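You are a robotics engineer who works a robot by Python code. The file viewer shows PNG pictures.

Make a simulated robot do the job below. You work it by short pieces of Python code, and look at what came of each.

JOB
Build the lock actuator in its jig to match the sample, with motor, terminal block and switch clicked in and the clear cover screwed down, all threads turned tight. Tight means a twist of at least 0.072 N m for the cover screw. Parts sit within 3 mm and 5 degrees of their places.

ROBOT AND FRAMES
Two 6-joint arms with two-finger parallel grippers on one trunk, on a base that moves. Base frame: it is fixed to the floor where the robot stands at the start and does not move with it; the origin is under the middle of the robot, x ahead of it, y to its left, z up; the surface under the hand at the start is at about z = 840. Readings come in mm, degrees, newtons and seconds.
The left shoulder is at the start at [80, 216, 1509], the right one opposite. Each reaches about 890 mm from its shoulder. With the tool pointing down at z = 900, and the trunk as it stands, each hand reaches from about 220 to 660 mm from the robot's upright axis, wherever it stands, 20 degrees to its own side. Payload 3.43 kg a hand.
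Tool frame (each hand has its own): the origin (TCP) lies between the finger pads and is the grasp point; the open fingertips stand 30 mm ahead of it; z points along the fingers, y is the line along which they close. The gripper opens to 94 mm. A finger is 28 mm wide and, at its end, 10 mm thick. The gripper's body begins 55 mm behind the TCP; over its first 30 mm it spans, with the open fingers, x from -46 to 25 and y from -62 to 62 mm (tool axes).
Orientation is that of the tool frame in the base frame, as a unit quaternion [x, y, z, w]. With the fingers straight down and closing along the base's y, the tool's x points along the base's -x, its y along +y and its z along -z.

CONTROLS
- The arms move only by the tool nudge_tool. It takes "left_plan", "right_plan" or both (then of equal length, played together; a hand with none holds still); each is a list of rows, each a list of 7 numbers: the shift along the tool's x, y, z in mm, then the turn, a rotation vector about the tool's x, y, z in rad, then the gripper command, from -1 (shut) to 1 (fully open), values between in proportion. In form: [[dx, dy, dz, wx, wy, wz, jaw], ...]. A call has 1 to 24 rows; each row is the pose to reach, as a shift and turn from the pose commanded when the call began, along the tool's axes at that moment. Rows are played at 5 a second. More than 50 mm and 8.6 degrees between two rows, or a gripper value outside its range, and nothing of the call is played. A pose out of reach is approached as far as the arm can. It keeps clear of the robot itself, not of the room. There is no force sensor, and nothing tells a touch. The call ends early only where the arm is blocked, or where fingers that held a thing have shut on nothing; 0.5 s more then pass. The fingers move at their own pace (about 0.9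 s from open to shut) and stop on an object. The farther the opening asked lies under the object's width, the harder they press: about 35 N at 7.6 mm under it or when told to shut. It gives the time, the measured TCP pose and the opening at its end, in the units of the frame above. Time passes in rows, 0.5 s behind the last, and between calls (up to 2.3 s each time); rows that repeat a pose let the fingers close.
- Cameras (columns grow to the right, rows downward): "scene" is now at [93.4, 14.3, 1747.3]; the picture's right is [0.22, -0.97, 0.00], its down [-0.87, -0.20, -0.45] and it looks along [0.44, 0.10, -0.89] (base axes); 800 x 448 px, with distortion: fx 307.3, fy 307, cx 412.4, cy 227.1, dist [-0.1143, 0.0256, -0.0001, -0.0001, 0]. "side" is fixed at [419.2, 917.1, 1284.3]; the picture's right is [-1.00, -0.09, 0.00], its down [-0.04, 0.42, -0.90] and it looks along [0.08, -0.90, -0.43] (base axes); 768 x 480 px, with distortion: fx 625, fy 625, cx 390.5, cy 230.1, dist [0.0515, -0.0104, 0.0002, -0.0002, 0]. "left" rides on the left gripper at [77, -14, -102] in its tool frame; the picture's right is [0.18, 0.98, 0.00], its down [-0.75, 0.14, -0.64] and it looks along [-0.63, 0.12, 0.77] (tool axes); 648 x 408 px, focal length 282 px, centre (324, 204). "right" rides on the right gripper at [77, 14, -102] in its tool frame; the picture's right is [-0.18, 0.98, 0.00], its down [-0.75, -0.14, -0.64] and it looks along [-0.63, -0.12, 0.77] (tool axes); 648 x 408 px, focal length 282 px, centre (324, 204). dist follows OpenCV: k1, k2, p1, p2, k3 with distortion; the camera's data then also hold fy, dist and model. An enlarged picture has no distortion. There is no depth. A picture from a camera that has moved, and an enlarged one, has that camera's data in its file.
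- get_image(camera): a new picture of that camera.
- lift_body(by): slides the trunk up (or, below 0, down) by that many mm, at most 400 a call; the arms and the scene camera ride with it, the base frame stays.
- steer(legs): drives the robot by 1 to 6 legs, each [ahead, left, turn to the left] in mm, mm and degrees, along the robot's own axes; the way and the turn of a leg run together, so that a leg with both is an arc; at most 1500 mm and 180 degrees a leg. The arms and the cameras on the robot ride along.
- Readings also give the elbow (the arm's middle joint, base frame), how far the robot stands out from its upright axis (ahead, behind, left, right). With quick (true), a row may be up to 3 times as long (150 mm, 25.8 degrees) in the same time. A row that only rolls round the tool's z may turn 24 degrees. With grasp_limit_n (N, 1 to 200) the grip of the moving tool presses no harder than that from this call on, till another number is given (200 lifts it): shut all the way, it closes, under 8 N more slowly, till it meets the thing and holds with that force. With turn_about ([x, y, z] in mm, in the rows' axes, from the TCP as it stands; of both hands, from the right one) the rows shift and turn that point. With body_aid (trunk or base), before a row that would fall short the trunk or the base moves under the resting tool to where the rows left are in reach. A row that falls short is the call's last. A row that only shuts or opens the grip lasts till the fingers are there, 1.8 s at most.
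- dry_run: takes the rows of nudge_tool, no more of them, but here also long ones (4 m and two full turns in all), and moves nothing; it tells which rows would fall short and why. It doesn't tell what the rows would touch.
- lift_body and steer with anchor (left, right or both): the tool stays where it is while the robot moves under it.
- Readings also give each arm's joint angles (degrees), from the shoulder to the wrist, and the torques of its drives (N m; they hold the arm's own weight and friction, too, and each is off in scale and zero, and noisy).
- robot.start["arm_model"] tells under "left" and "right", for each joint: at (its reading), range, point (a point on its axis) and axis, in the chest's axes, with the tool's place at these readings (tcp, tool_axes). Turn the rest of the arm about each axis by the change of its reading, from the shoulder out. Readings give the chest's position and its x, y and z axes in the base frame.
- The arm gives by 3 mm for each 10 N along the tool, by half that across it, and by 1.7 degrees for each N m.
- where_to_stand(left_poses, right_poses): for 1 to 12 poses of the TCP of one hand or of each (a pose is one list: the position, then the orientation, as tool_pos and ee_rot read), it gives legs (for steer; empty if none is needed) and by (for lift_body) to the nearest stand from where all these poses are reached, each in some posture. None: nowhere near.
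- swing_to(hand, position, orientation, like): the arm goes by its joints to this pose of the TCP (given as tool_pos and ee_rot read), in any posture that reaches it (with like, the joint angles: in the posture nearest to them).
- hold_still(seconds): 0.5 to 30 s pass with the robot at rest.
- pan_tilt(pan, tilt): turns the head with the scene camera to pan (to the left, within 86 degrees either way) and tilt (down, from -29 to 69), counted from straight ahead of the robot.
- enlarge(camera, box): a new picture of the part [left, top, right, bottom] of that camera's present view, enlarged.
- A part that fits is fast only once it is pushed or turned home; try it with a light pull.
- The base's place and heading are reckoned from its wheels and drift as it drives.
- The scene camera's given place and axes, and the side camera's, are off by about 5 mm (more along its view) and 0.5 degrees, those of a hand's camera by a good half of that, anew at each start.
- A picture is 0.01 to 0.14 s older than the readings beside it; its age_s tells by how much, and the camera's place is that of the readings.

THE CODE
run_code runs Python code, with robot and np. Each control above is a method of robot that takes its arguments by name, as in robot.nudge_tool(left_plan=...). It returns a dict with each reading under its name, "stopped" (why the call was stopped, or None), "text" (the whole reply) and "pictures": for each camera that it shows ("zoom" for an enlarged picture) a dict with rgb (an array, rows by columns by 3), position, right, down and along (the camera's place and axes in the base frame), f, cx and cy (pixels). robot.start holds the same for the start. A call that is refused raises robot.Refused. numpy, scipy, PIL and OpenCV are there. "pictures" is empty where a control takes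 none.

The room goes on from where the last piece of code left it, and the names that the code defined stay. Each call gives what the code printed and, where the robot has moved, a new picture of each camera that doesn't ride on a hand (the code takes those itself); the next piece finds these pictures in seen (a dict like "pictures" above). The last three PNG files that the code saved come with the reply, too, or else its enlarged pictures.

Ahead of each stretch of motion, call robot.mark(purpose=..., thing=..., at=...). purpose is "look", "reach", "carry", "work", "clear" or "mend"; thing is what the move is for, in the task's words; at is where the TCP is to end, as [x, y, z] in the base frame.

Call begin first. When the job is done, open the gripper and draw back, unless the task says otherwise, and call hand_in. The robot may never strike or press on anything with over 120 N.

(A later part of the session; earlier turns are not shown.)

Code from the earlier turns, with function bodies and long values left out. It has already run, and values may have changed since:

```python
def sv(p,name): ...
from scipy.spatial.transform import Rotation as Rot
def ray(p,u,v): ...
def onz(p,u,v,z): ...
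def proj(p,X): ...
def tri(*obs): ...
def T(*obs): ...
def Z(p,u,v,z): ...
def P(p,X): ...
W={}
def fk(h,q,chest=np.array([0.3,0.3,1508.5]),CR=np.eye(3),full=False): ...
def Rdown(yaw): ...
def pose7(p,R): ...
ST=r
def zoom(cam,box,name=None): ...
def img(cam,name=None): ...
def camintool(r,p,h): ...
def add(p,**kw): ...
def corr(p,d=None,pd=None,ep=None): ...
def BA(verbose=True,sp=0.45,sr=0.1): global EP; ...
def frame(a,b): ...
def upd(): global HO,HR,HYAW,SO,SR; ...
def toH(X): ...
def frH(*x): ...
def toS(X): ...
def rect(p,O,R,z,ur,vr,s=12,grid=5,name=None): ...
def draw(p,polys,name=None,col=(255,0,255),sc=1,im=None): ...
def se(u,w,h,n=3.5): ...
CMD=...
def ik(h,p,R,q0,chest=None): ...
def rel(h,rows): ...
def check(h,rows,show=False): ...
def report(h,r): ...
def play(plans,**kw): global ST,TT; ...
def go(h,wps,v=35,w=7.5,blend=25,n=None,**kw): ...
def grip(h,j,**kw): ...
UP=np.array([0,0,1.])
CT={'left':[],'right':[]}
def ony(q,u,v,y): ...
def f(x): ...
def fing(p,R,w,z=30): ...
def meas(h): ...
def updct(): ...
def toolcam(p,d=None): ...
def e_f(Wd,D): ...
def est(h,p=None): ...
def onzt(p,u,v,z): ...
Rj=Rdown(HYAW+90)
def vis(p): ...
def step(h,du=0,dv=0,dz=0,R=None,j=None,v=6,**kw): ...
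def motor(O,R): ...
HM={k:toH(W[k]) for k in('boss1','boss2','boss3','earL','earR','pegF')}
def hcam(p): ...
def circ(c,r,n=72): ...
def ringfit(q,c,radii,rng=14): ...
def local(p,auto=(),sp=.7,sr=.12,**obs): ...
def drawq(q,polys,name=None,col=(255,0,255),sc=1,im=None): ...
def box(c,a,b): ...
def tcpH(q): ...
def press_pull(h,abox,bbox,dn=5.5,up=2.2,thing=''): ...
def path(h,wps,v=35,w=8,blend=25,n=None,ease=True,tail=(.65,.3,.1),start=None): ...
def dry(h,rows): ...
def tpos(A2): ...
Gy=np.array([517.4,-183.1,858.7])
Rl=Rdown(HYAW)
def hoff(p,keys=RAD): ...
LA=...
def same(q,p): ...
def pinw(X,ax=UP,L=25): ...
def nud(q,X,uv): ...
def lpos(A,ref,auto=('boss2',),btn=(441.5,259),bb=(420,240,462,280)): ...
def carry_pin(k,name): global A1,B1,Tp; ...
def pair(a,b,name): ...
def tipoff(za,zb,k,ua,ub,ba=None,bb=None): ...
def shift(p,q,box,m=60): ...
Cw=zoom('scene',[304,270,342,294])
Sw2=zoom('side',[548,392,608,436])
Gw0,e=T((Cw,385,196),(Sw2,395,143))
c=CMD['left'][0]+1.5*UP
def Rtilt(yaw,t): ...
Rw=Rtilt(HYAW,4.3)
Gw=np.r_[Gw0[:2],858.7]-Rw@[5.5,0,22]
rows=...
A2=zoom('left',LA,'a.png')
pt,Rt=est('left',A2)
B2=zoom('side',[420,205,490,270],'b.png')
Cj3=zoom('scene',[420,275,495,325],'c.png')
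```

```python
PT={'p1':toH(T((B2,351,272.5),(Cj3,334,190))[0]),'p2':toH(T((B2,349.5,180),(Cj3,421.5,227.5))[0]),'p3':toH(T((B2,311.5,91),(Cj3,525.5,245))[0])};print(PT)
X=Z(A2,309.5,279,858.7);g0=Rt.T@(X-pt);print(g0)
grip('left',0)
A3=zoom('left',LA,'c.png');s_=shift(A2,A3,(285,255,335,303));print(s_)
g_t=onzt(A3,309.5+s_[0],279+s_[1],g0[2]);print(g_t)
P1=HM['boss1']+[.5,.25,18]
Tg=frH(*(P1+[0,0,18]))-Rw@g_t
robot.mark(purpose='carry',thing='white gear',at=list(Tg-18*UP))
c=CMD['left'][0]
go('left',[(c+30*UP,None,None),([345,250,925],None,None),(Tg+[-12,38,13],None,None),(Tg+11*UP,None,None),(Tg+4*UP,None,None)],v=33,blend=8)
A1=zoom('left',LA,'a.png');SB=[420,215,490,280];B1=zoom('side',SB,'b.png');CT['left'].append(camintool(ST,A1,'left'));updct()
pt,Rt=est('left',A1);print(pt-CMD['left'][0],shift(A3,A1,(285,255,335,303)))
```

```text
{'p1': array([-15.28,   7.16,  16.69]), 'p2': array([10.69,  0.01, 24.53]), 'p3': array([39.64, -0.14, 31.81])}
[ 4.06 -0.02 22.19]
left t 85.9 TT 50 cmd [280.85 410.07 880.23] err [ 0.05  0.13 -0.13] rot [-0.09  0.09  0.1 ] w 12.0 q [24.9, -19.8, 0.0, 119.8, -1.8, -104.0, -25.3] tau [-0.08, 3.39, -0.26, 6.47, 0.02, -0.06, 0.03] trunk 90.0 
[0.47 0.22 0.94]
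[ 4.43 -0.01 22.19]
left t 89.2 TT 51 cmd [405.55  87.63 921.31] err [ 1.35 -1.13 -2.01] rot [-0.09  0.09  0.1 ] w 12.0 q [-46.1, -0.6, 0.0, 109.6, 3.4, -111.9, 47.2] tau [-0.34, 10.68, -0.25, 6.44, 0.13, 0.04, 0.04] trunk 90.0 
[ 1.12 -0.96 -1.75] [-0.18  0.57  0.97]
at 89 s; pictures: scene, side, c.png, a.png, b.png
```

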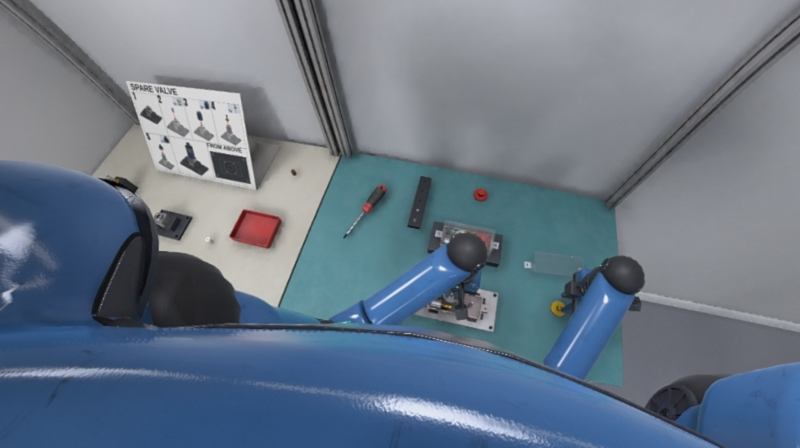

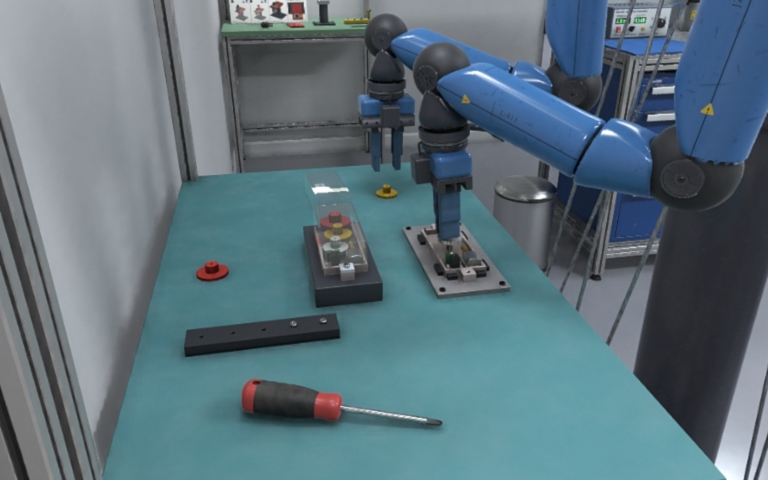

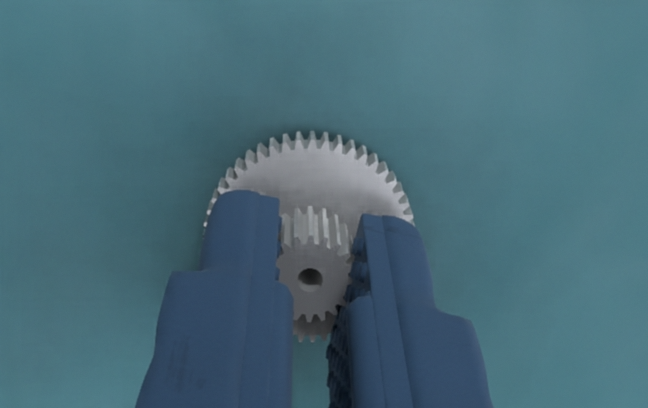

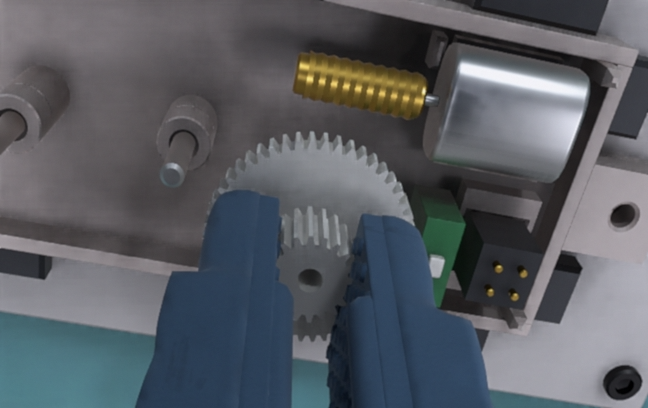

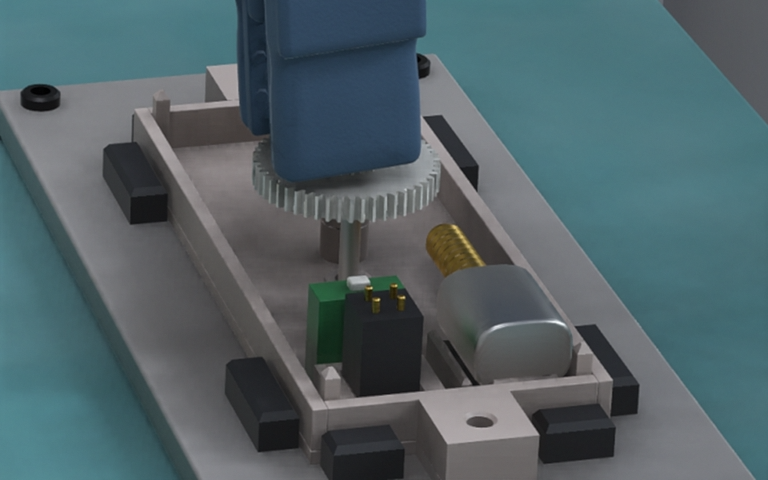

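```python
HM.update(p1=HM['boss1']+[0,0,17.9],p2=HM['boss2']+[0,0,17.9],p3=HM['boss3']+[0,0,17.9])
qa=local(A1,auto=('earL','boss2'),btn=(437,267),p2=(171,178));qb=local(B1,auto=('earL',))
p0,R0=tcpH(qa);X=p0+R0@g_t;print('top',X,X-HM['p1'])
def vcol(q,u,v,X):
    o,d=ray(q,u,v);return o+d*(X[0]-o[0])/d[0]
print('side',vcol(qb,346.2,172,X))
drawq(qb,[circ(X-12*UP,18.1),circ(X-18*UP,18.1),np.array([HM['boss1'],HM['p1']])],'b.png',sc=1.5)
drawq(qa,[circ(X-12*UP,18.1),circ(X,2.1),circ(X,7.4),circ(HM['p2'],1.4),circ(HM['boss2'],4.8),circ(HM['earL'],3.1)],'a.png',sc=1.5);
```

```text
local left [-0.32  0.28 -0.66 -0.01  0.03  0.03] res [-1.5   1.1   0.15 -0.2   0.48 -0.99  0.86  0.07] {'earL': [624.7, 217.8], 'boss2': [182.0, 145.2]}
 local side [ 0.04  0.07  0.03 -0.    0.    0.  ] res [-0.01 -0.01] {'earL': [480.9, 419.8]}
top [-14.68   8.28  36.72] [ 1.28  1.12 19.95]
side [-14.68   8.18  22.4 ]
at 89 s; pictures: b.png, a.png
```

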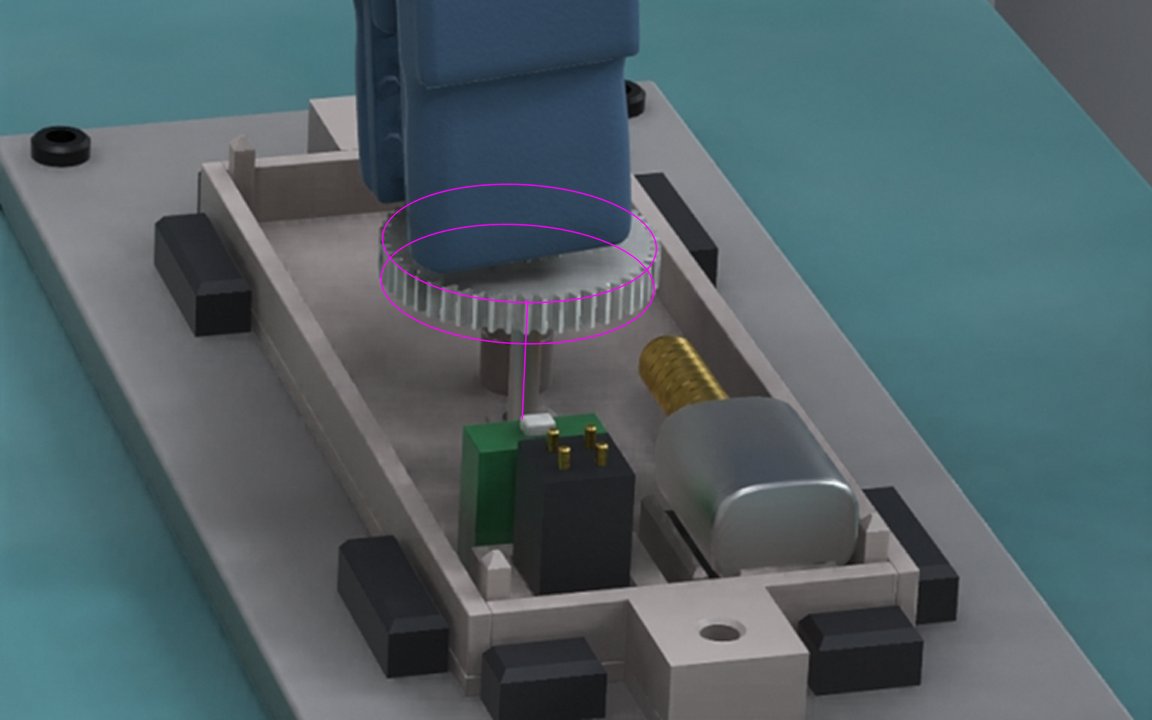

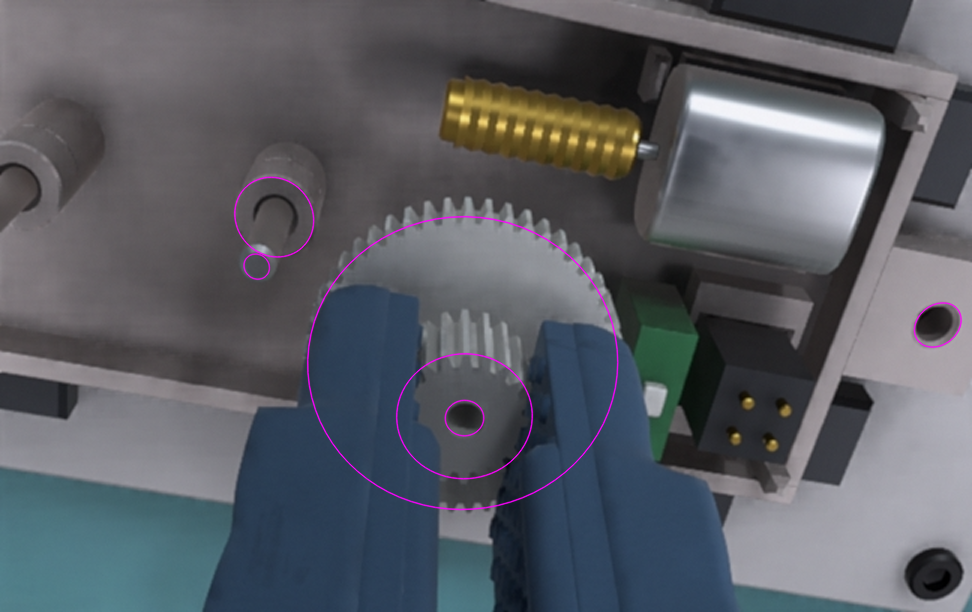

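```python
def track(A,ref,feats,auto=(),r=16):
    obs={}
    for k,(u_,v_) in feats.items():
        s_=shift(ref,A,(int(u_)-r,int(v_)-r,int(u_)+r,int(v_)+r),m=75)
        if s_[2]>.75: obs[k]=(u_+s_[0],v_+s_[1])
    return tcpH(local(A,auto=auto,**obs))
step('left',-.8,-.6,-2.6,v=3)
A2=zoom('left',LA);B2=zoom('side',SB,'b.png');FE=dict(btn=(437,267),p2=(171,178))
p0,R0=track(A2,A1,FE,('earL','boss2'),r=12);print(p0+R0@g_t-HM['p1'],shift(B1,B2,(260,150,440,215)))
```

```text
left t 89.9 TT 52 cmd [404.75  88.23 918.71] err [ 1.75 -1.33 -1.31] rot [-0.09  0.09  0.1 ] w 12.0 q [-46.0, -1.0, 0.0, 109.6, 3.4, -111.6, 47.1] tau [0.31, 12.02, -0.29, 5.99, 0.13, 0.02, 0.02] trunk 90.0 
 local left [-0.92  0.02 -0.16  0.04  0.01  0.18] res [ 0.46 -1.04  0.19 -0.66 -0.51  1.75] {'earL': [618.6, 224.9], 'boss2': [173.7, 150.3]}
[-0.19  0.08 18.16] [ 7.26 11.31  0.97]
at 90 s; pictures: scene, side, b.png
```

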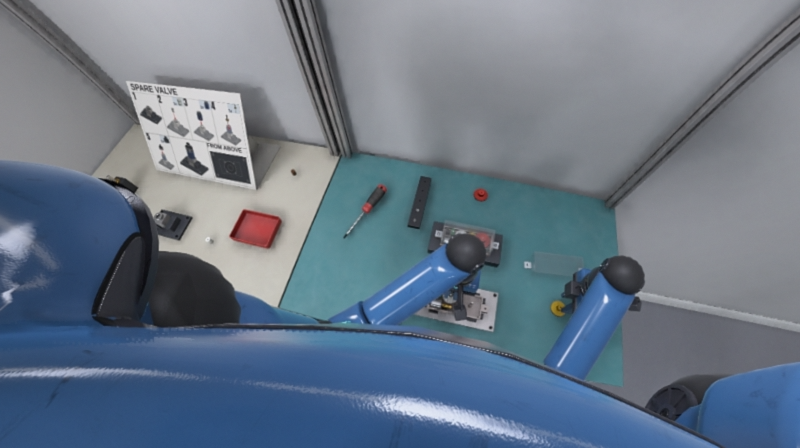

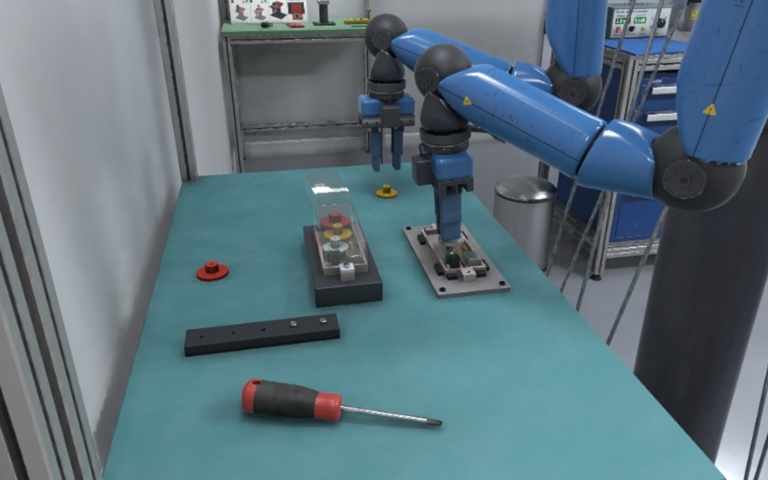

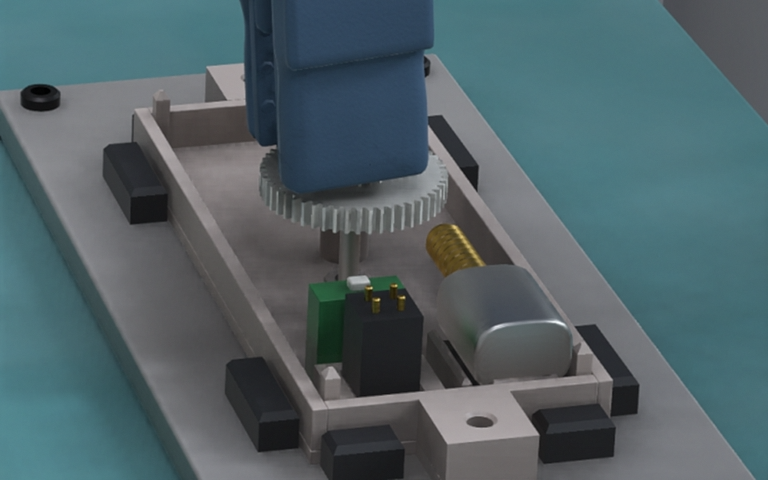

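```python
step('left',.1,.15,-6,v=3)
A2=zoom('left',LA,'a.png');B2=zoom('side',SB,'b.png')
p0,R0=track(A2,A1,FE,('earL','boss2'),r=12);o=p0+R0@g_t-HM['p1'];print(o,'in hand',shift(A1,A2,(285,255,335,303)))
if o[2]<14.5:
    step('left',0,0,-o[2]-.3,v=3)
    A2=zoom('left',LA,'a.png');B2=zoom('side',SB,'b.png')
    p0,R0=track(A2,A1,FE,('boss2',),r=12);o=p0+R0@g_t-HM['p1'];print(o,'in hand',shift(A1,A2,(285,255,335,303)))
```

```text
left t 90.9 TT 53 cmd [404.93  88.18 912.71] err [0.97 0.22 0.19] rot [0.03 0.1  0.1 ] w 12.0 q [-46.1, -1.1, 0.0, 108.7, 3.4, -110.6, 47.2] tau [0.01, 11.11, -0.49, 6.41, 0.11, 0.02, -0.02] trunk 90.0 
 local left [-0.26  0.11  0.03  0.01 -0.01  0.11] res [-2.05  0.84  1.48 -0.62  1.27 -1.07 -0.83  0.89] {'earL': [630.7, 236.3], 'boss2': [173.8, 161.5]}
[ 0.47  0.27 12.19] in hand [-0.03 -0.01  1.  ]
left t 92.5 TT 54 cmd [404.93  88.18 900.21] err [ 0.77 -0.38 -0.51] rot [0.03 0.1  0.1 ] w 12.0 q [-46.2, -1.5, 0.0, 107.0, 3.3, -108.4, 47.1] tau [0.21, 11.82, -0.48, 6.26, 0.21, -0.03, -0.03] trunk 90.0 
 local left [-1.35 -0.   -0.15 -0.    0.09  0.03] res [ 0.09 -0.03  0.12  0.05] {'boss2': [161.8, 187.4]}
[-0.06 -0.67  1.81] in hand [ 0.73 -0.98  0.76]
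at 93 s; pictures: scene, side, a.png, b.png
```

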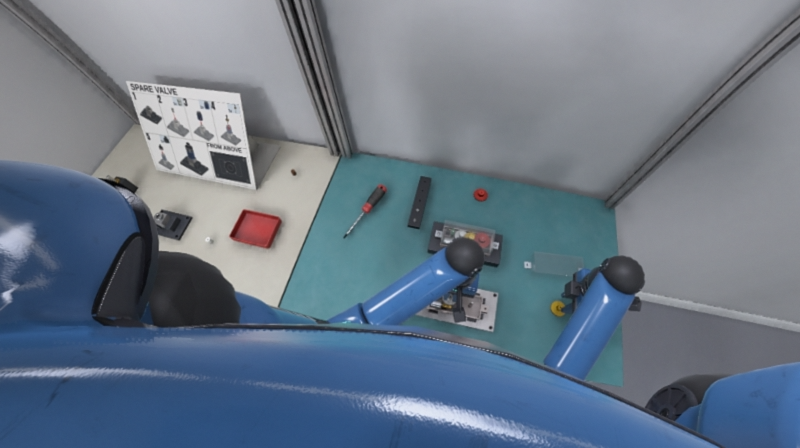

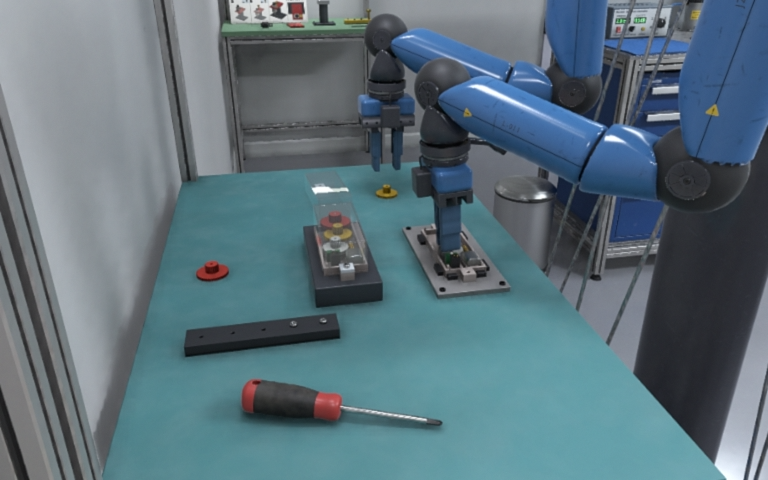

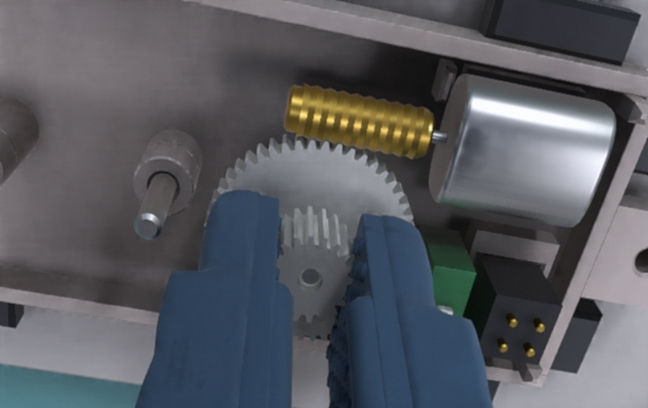

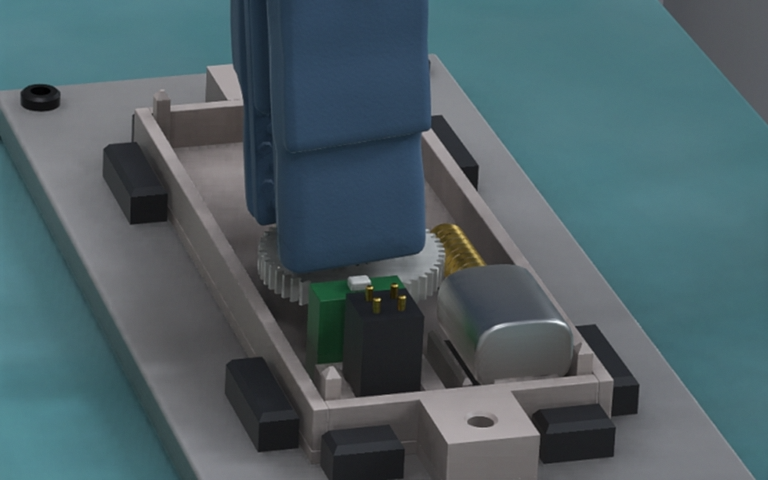

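```python
c=CMD['left'][0]-2.2*UP
robot.mark(purpose='clear',thing='white gear',at=list(c))
play({'left':[(c,Rw,0),(c,Rw,0),(c,Rw,18)]})
Gs_=W['h_scrA']+[0,0,80]
rl=path('left',[(c+30*UP,None,None),([460,220,935],Rl,None),(Gs_,None,16)],v=30,blend=12,n=13)
Gyy=Gy-Rj@[4,0,22]
rr=path('right',[(Gyy+20*UP,None,None),(Gyy,None,None)],v=10,blend=5,n=8);rr=[(CMD['right'][0],Rj,28)]*5+rr
print(check('left',rl),check('right',rr))
robot.mark(purpose='reach',thing='yellow gear',at=list(Gyy))
play({'left':rl,'right':rr})
RA=[220,55,420,195]
A2=zoom('right',RA,'a.png');pt,Rt=est('right',A2);print(pt-CMD['right'][0]);CT['right'].append(camintool(ST,A2,'right'))
B2=zoom('side',[420,205,490,270],'b.png');Cj3=zoom('scene',[420,275,495,325],'c.png');HOFF=hoff(Cj3,('earL','earR'))
```

```text
left t 93.6 TT 55 cmd [404.93  88.18 898.01] err [ 0.37  0.42 -0.11] rot [-0.09  0.09  0.1 ] w 18.3 q [-46.1, -1.6, 0.0, 106.7, 3.4, -108.1, 46.9] tau [-0.05, 10.5, -0.54, 6.73, 0.11, 0.06, 0.03] trunk 90.0 
(np.float64(0.0), np.float64(1.5), array([ -14.6,   13.6,    0. ,   95.4,    0. , -109. ,   14.4])) (np.float64(0.0), np.float64(5.2), array([  22.5,  -12.9,    0. ,  114.7,   -0. , -101.8, -112.4]))
left t 96.9 TT 56 cmd [555.02 277.44 938.5 ] err [ 0.38  0.56 -0.4 ] rot [ 0.03 -0.23 -0.05] w 15.1 q [-14.5, 13.5, 0.0, 95.5, -0.1, -108.8, 14.4] tau [-0.47, 17.34, -0.35, 6.77, 0.04, 0.04, 0.07] trunk 90.0 
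right t 96.9 TT 56 cmd [ 516.27 -179.26  880.7 ] err [0.13 0.56 0.  ] rot [ 0.18 -0.14 -0.08] w 27.5 q [22.3, -13.0, 0.0, 114.8, 0.2, -101.7, -112.1] tau [-0.69, 5.1, 1.21, 6.56, 0.08, 0.02, 0.28] trunk 90.0 
[-0.93  0.8  -0.36]
[[-0.26  0.3 ]
 [ 0.06 -0.05]]
at 97 s; pictures: scene, side, a.png, b.png, c.png
```

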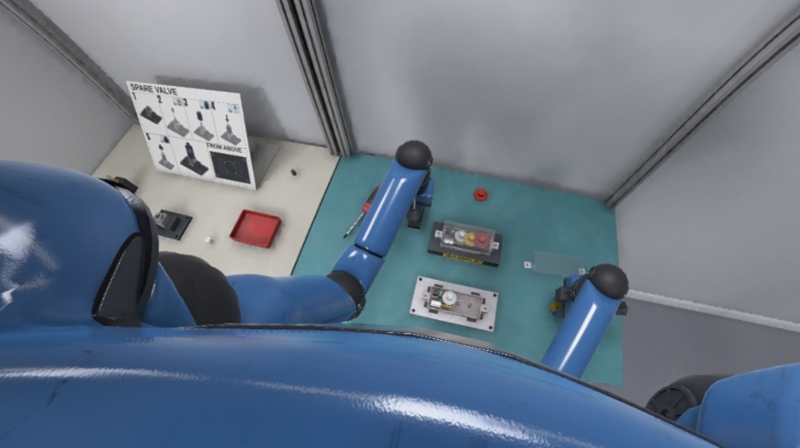

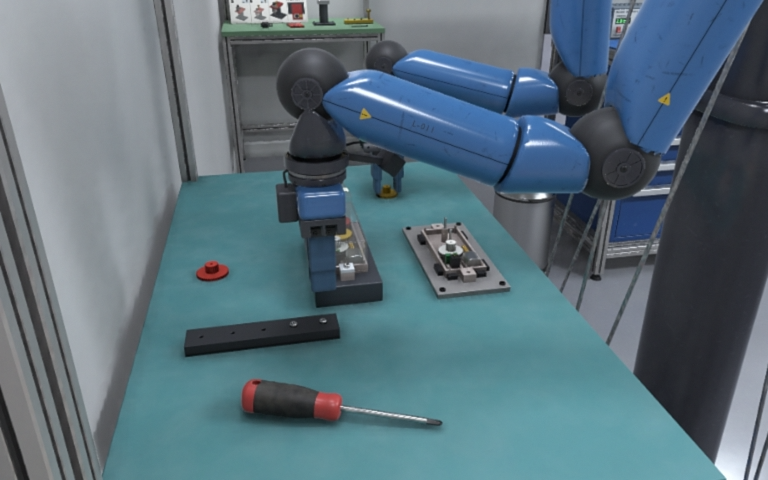

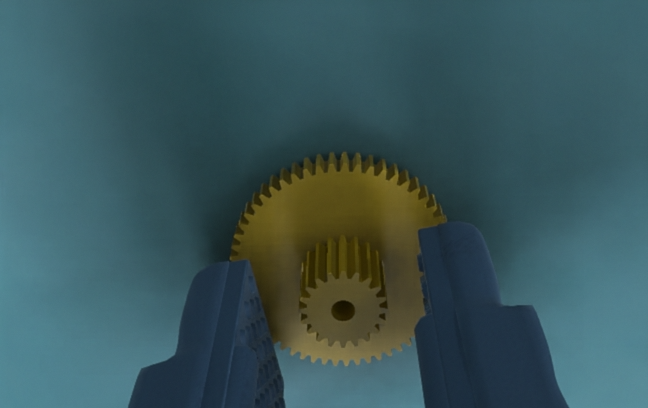

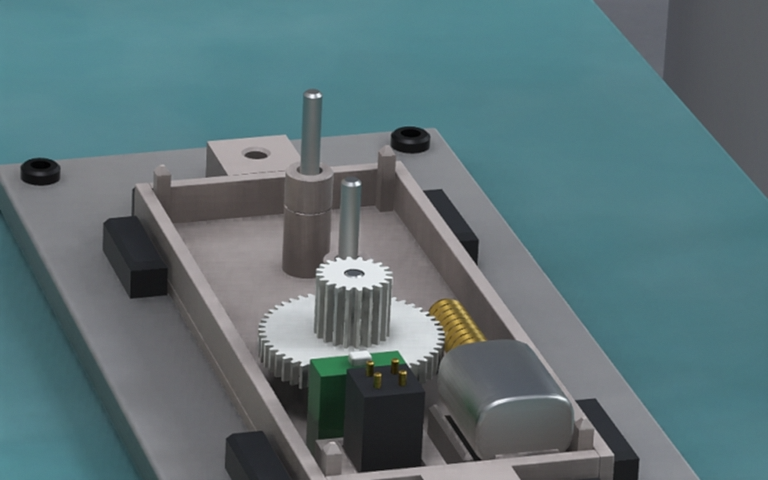

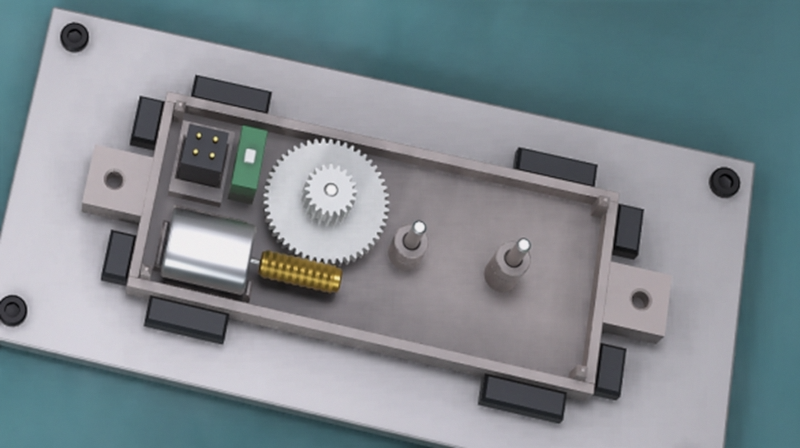

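```python
print('white top',toH(T((B2,354,272.5),(Cj3,331.5,190))[0]))
X=Z(A2,343,310.5,858.7);g0=Rt.T@(X-pt);print(g0)
grip('right',0)
A3=zoom('right',RA,'c.png');GB=(320,288,366,334);s_=shift(A2,A3,GB);print(s_)
g_t=onzt(A3,343+s_[0],310.5+s_[1],g0[2]);print(g_t)
Tg=frH(*(HM['p2']+HOFF+[0,0,18]))-Rj@g_t
robot.mark(purpose='carry',thing='yellow gear',at=list(Tg-18*UP))
c=CMD['right'][0]
go('right',[(c+30*UP,None,None),([475,-40,940],None,None),(Tg+[25,-15,16],None,None),(Tg+14*UP,None,None),(Tg+4*UP,None,None)],v=30,blend=8)
A1=zoom('right',RA,'a.png');SB=[420,205,490,275];B1=zoom('side',SB,'b.png');CT['right'].append(camintool(ST,A1,'right'));updct()
pt,Rt=est('right',A1);print(HR.T@(pt-CMD['right'][0]),shift(A3,A1,GB))
```

```text
white top [-16.11   6.91  17.11]
[ 5.25  1.42 21.62]
right t 97.9 TT 57 cmd [ 516.27 -179.26  880.7 ] err [ 0.33  0.56 -0.3 ] rot [ 0.18 -0.14 -0.08] w 12.0 q [22.3, -13.0, 0.0, 114.8, 0.2, -101.6, -112.1] tau [-0.59, 4.54, 0.8, 6.2, -0.06, 0.06, 0.19] trunk 90.0 
[-1.18  1.58  0.96]
[ 5.36  0.05 21.62]
right t 101.0 TT 58 cmd [398.4   64.39 929.1 ] err [0.7  0.41 1.  ] rot [ 0.18 -0.14 -0.08] w 12.0 q [-38.0, -12.8, 0.0, 123.5, 0.0, -110.4, -51.8] tau [-0.01, 4.97, 1.24, 6.02, 0.11, 0.15, 0.13] trunk 90.0 
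[-0.37  0.73  0.8 ] [0.41 0.09 0.86]
at 101 s; pictures: scene, side, c.png, a.png, b.png
```

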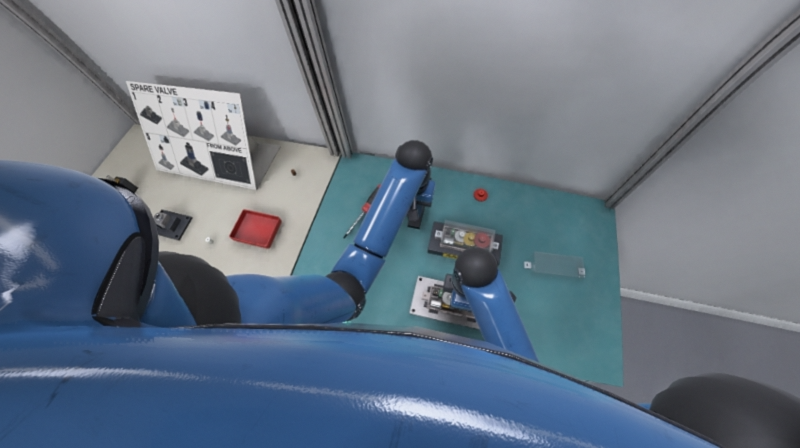

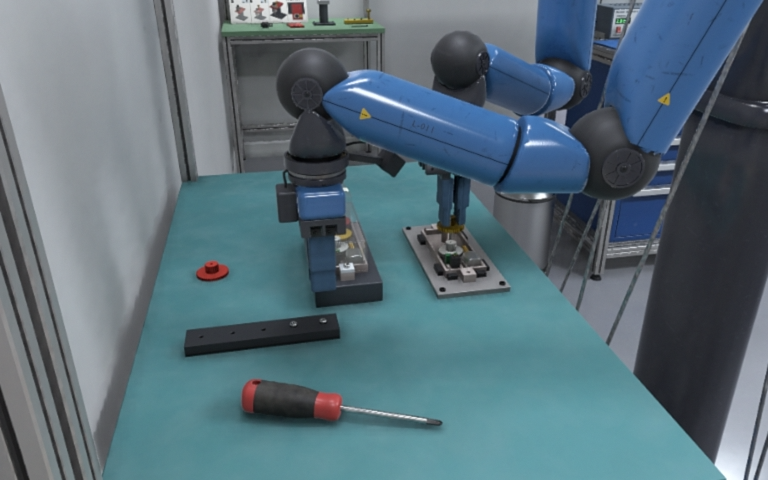

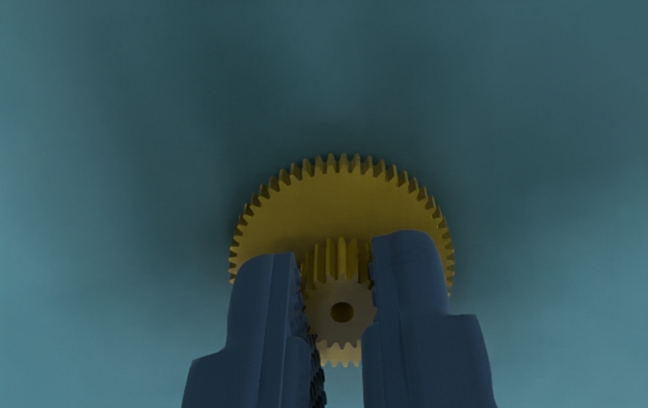

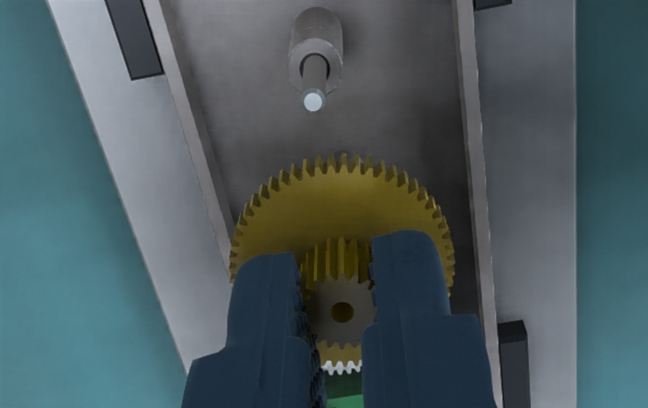

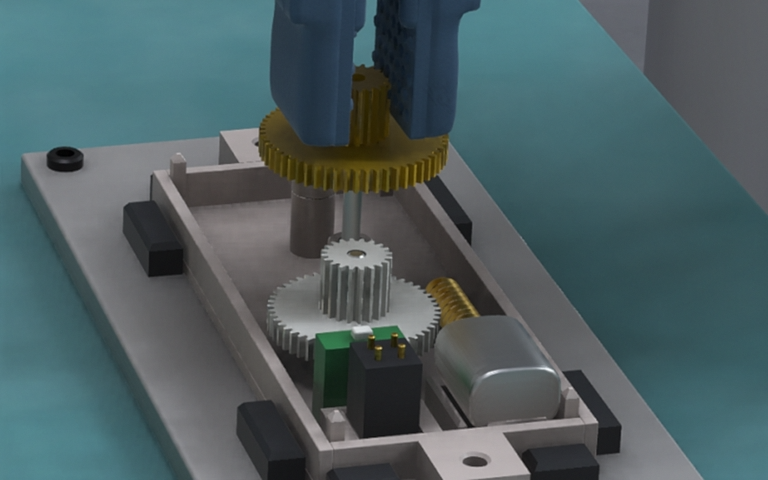

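```python
print('p2',toH(T((B2,351,180),(Cj3,419.5,227.5))[0])-HOFF,'p3',toH(T((B2,313,91.5),(Cj3,524.5,245))[0])-HOFF)
qa=local(A1,auto=('boss3',),p3=(313.5,102));qb=local(B1,auto=('earL',),p1=(356.5,253.5))
p0,R0=tcpH(qa);X=p0+R0@g_t;print('top',X,X-HM['p2'])
X2,e=tri((qa,342.2,312.2),(qb,357.5,76));print(X2-HM['p2'],e,'side',vcol(qb,353.7,148,X))
drawq(qb,[circ(X-12*UP,19.7),circ(X,2.1),circ(X-18*UP,19.7),np.array([HM['boss2'],HM['p2']])],'b.png',sc=1.5);
```

```text
p2 [10.02 -0.09 24.82] p3 [39.21 -0.23 31.91]
 local right [-0.4   0.47  0.11  0.03  0.05 -0.01] res [-0.15 -0.18  0.09  0.27] {'boss3': [315.3, 67.6]}
 local side [ 0.26  0.42  0.   -0.02  0.08  0.05] res [-0.32  0.61  0.21 -0.59] {'earL': [475.6, 459.4]}
top [ 9.02  1.19 47.62] [-1.14  1.16 22.78]
[-1.45  0.84 22.5 ] [0.06, 0.06] side [ 9.02  0.81 29.98]
at 101 s; pictures: b.png
```

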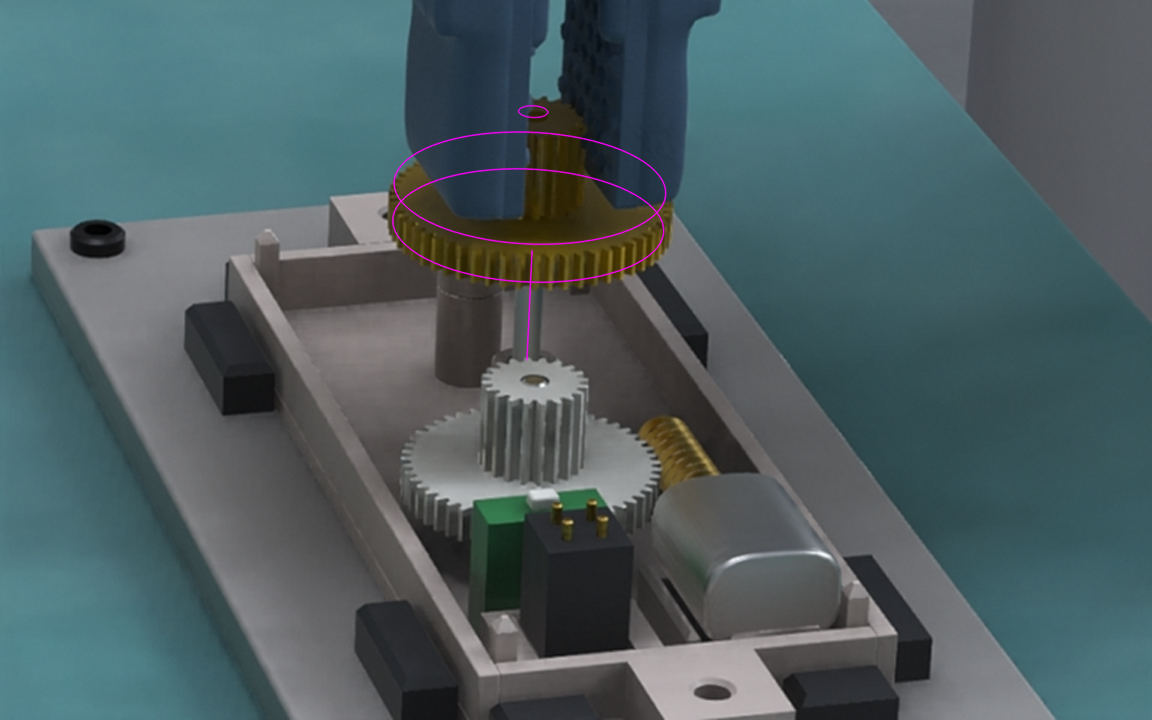

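```python
g_t=R0.T@((X+2*X2)/3-p0)
step('right',1.1,-.65,-3.9,v=3)
A2=zoom('right',RA);B2=zoom('side',SB,'b.png');FE=dict(p3=(313.5,102))
p0,R0=track(A2,A1,FE,('boss3',),r=14);print(p0+R0@g_t-HM['p2']);s_=shift(B1,B2,(270,60,450,185));print(s_,tri((local(A2,auto=('boss3',)),342.2,312.2),(qb,357.5+s_[0],76+s_[1]))[0]-HM['p2'])
```

```text
right t 101.7 TT 59 cmd [398.09  63.16 925.2 ] err [ 1.91  0.44 -1.5 ] rot [ 0.25 -0.05 -0.08] w 12.0 q [-37.8, -13.3, 0.0, 123.0, 0.0, -109.5, -52.0] tau [-0.66, 6.11, 1.07, 5.79, 0.0, 0.07, 0.16] trunk 90.0 
 local right [-0.41  0.07  0.14 -0.01  0.04  0.  ] res [-0.35  0.02  0.39  0.05] {'boss3': [310.5, 88.1]}
[ 0.    0.12 16.47]
 local right [-0.43 -0.03  0.13 -0.    0.04  0.  ] res [0.02 0.07] {'boss3': [310.5, 88.1]}
[ 1.07 16.03  0.85] [ 0.67 -0.22 17.67]
at 102 s; pictures: scene, side, b.png
```

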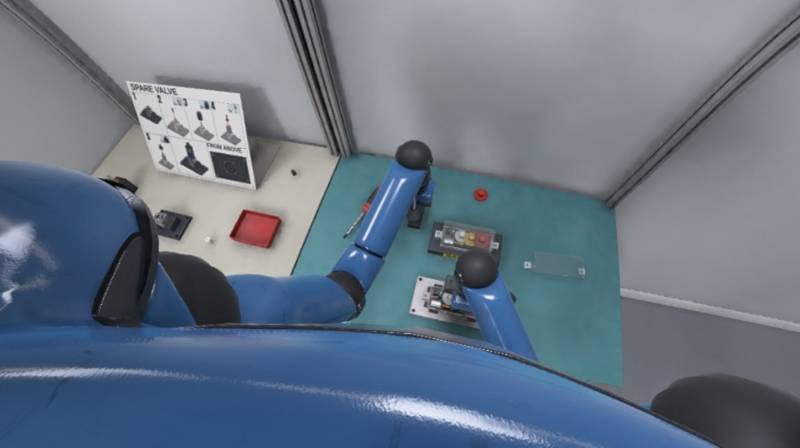

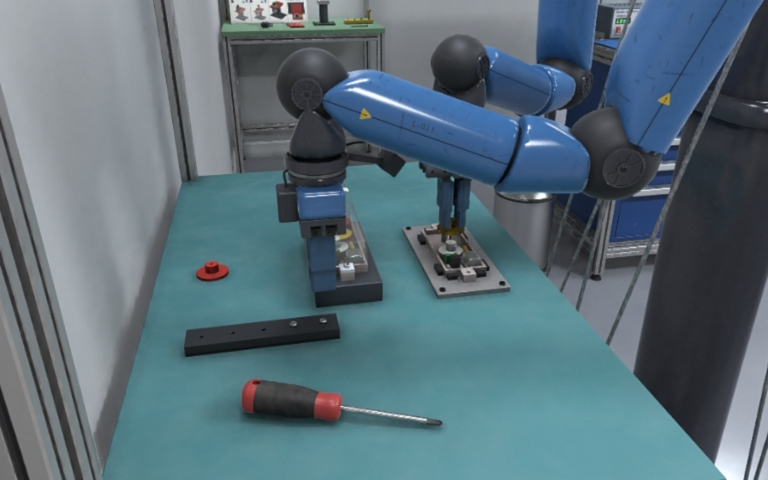

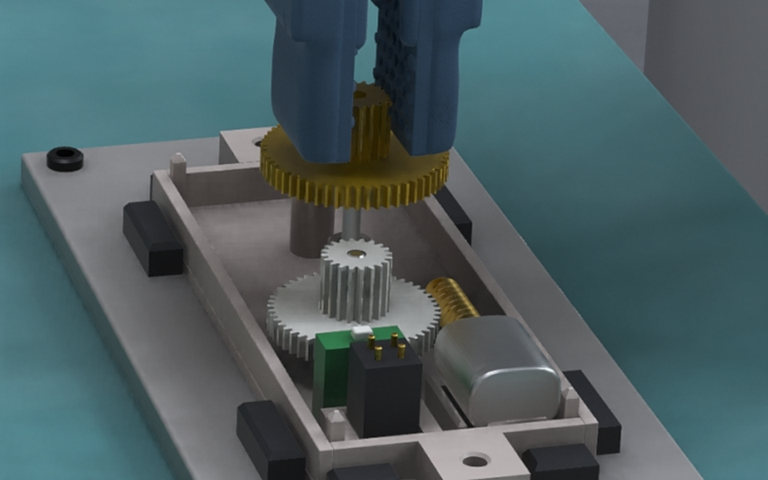

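```python
def sidez(Bref,B,boxx,pxmm=4.2):
    s_=shift(Bref,B,boxx,m=110);return s_,-s_[1]/pxmm
step('right',-.3,.15,-5.5,v=3)
B3=zoom('side',SB,'b.png');s_,dz=sidez(B2,B3,(385,60,470,155));print(s_,dz)
if dz<-3.5:
    step('right',0,0,-5.5,v=3)
    B3=zoom('side',SB,'b.png');s_,dz=sidez(B2,B3,(385,60,470,155));print(s_,dz)
    if dz<-9:
        step('right',0,0,-(17.8+dz)-.7,v=3)
        B3=zoom('side',SB,'b.png');s_,dz=sidez(B2,B3,(385,60,470,155));print(s_,dz)
A3=zoom('right',RA,'a.png')
```

```text
right t 102.6 TT 60 cmd [398.15  63.49 919.7 ] err [-0.25  0.91 -0.8 ] rot [ 0.18 -0.14 -0.08] w 12.0 q [-38.0, -13.5, 0.0, 122.2, 0.0, -108.6, -51.8] tau [-0.34, 5.41, 0.65, 6.12, 0.1, 0.06, 0.24] trunk 90.0 
[ 2.75 22.52  0.97] -5.361687647444861
right t 103.6 TT 61 cmd [398.15  63.49 914.2 ] err [-0.35  1.61 -0.4 ] rot [ 0.18 -0.14 -0.08] w 12.0 q [-38.0, -13.6, 0.0, 121.3, 0.0, -107.5, -51.9] tau [-0.35, 4.91, 1.18, 6.27, 0.05, 0.06, 0.21] trunk 90.0 
[-1.29 41.08  0.94] -9.782129231662976
right t 104.7 TT 62 cmd [398.15  63.49 905.49] err [0.05 0.81 1.91] rot [ 0.18 -0.14 -0.08] w 12.0 q [-37.9, -13.7, 0.0, 120.2, -0.1, -106.2, -52.0] tau [-0.2, 4.11, 1.14, 4.51, 0.2, 0.24, 0.11] trunk 90.0 
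[-3.86 52.62  0.9 ] -12.528864379440035
at 105 s; pictures: scene, side, b.png, a.png
```

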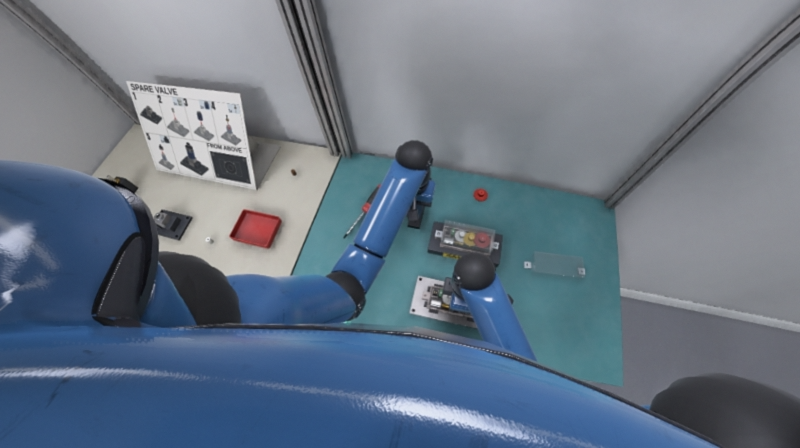

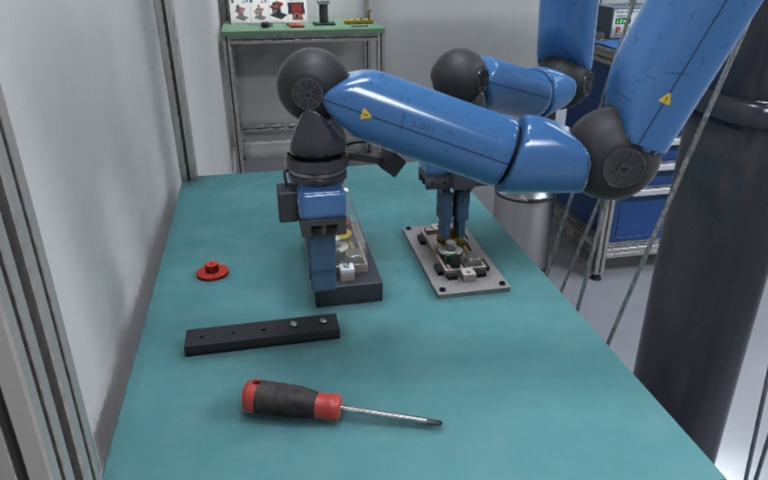

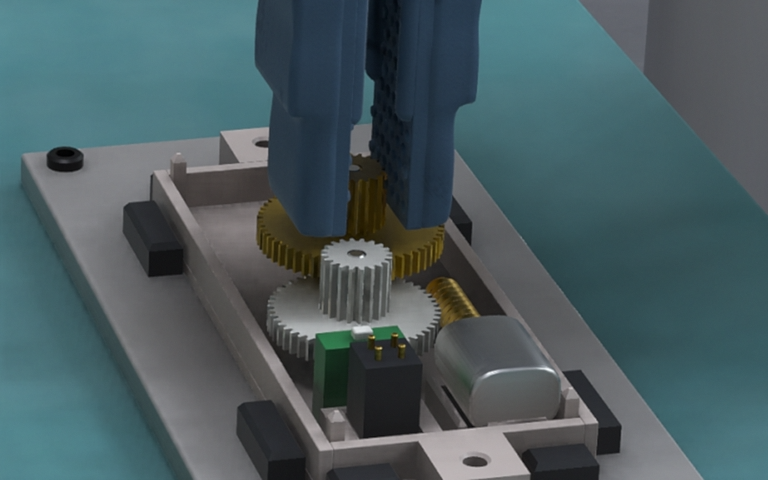

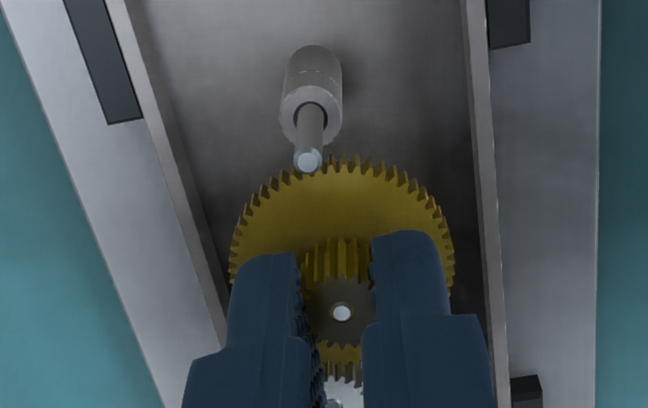

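```python
c=CMD['right'][0]+1.2*UP
Gr=W['red_top']-Rj@[4,0,22];print(W['red_top'])
rows=path('right',[(c+32*UP,None,None),([565,-12,948],None,26),([680,45,945],None,32),(Gr+35*UP,None,None),(Gr,None,None)],v=36,blend=16,start=(c,Rj,18))
print(check('right',rows))
if dry('right',rows):
    robot.mark(purpose='clear',thing='yellow gear',at=list(c))
    play({'right':[(c,Rj,0),(c,Rj,18)]})
    robot.mark(purpose='reach',thing='red gear',at=list(Gr))
    play({'right':rows})
    A2=zoom('right',RA,'a.png');pt,Rt=est('right',A2);print(pt-CMD['right'][0]);CT['right'].append(camintool(ST,A2,'right'))
    B2=zoom('side',[420,205,490,270],'b.png');Cj3=zoom('scene',[420,275,495,325],'c.png');HOFF=hoff(Cj3,('earL','earR'))
```

```text
[741.21 145.41 858.09]
(np.float64(0.0), np.float64(0.8), array([-14.7,  42.8,   0. ,  36.9,  -0. , -79.7, -75.2]))
every row is in reach
right t 105.6 TT 63 cmd [398.15  63.49 906.69] err [ 1.05  1.11 -1.39] rot [ 0.18 -0.14 -0.08] w 18.1 q [-37.9, -13.7, 0.0, 120.0, 0.0, -106.1, -52.0] tau [-0.7, 5.15, 0.91, 6.53, 0.06, -0.06, 0.15] trunk 90.0 
right t 109.4 TT 64 cmd [740.08 149.25 880.09] err [0.22 0.05 0.21] rot [ 0.25 -0.05  0.08] w 33.1 q [-14.7, 43.0, 0.0, 36.7, 0.2, -79.6, -75.3] tau [-0.43, 19.7, 1.01, 6.15, 0.08, -0.01, 0.18] trunk 90.0 
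[ 0.76  0.47 -0.18]
[[-0.12  0.43]
 [-0.03 -0.14]]
at 109 s; pictures: scene, side, a.png, b.png, c.png
```

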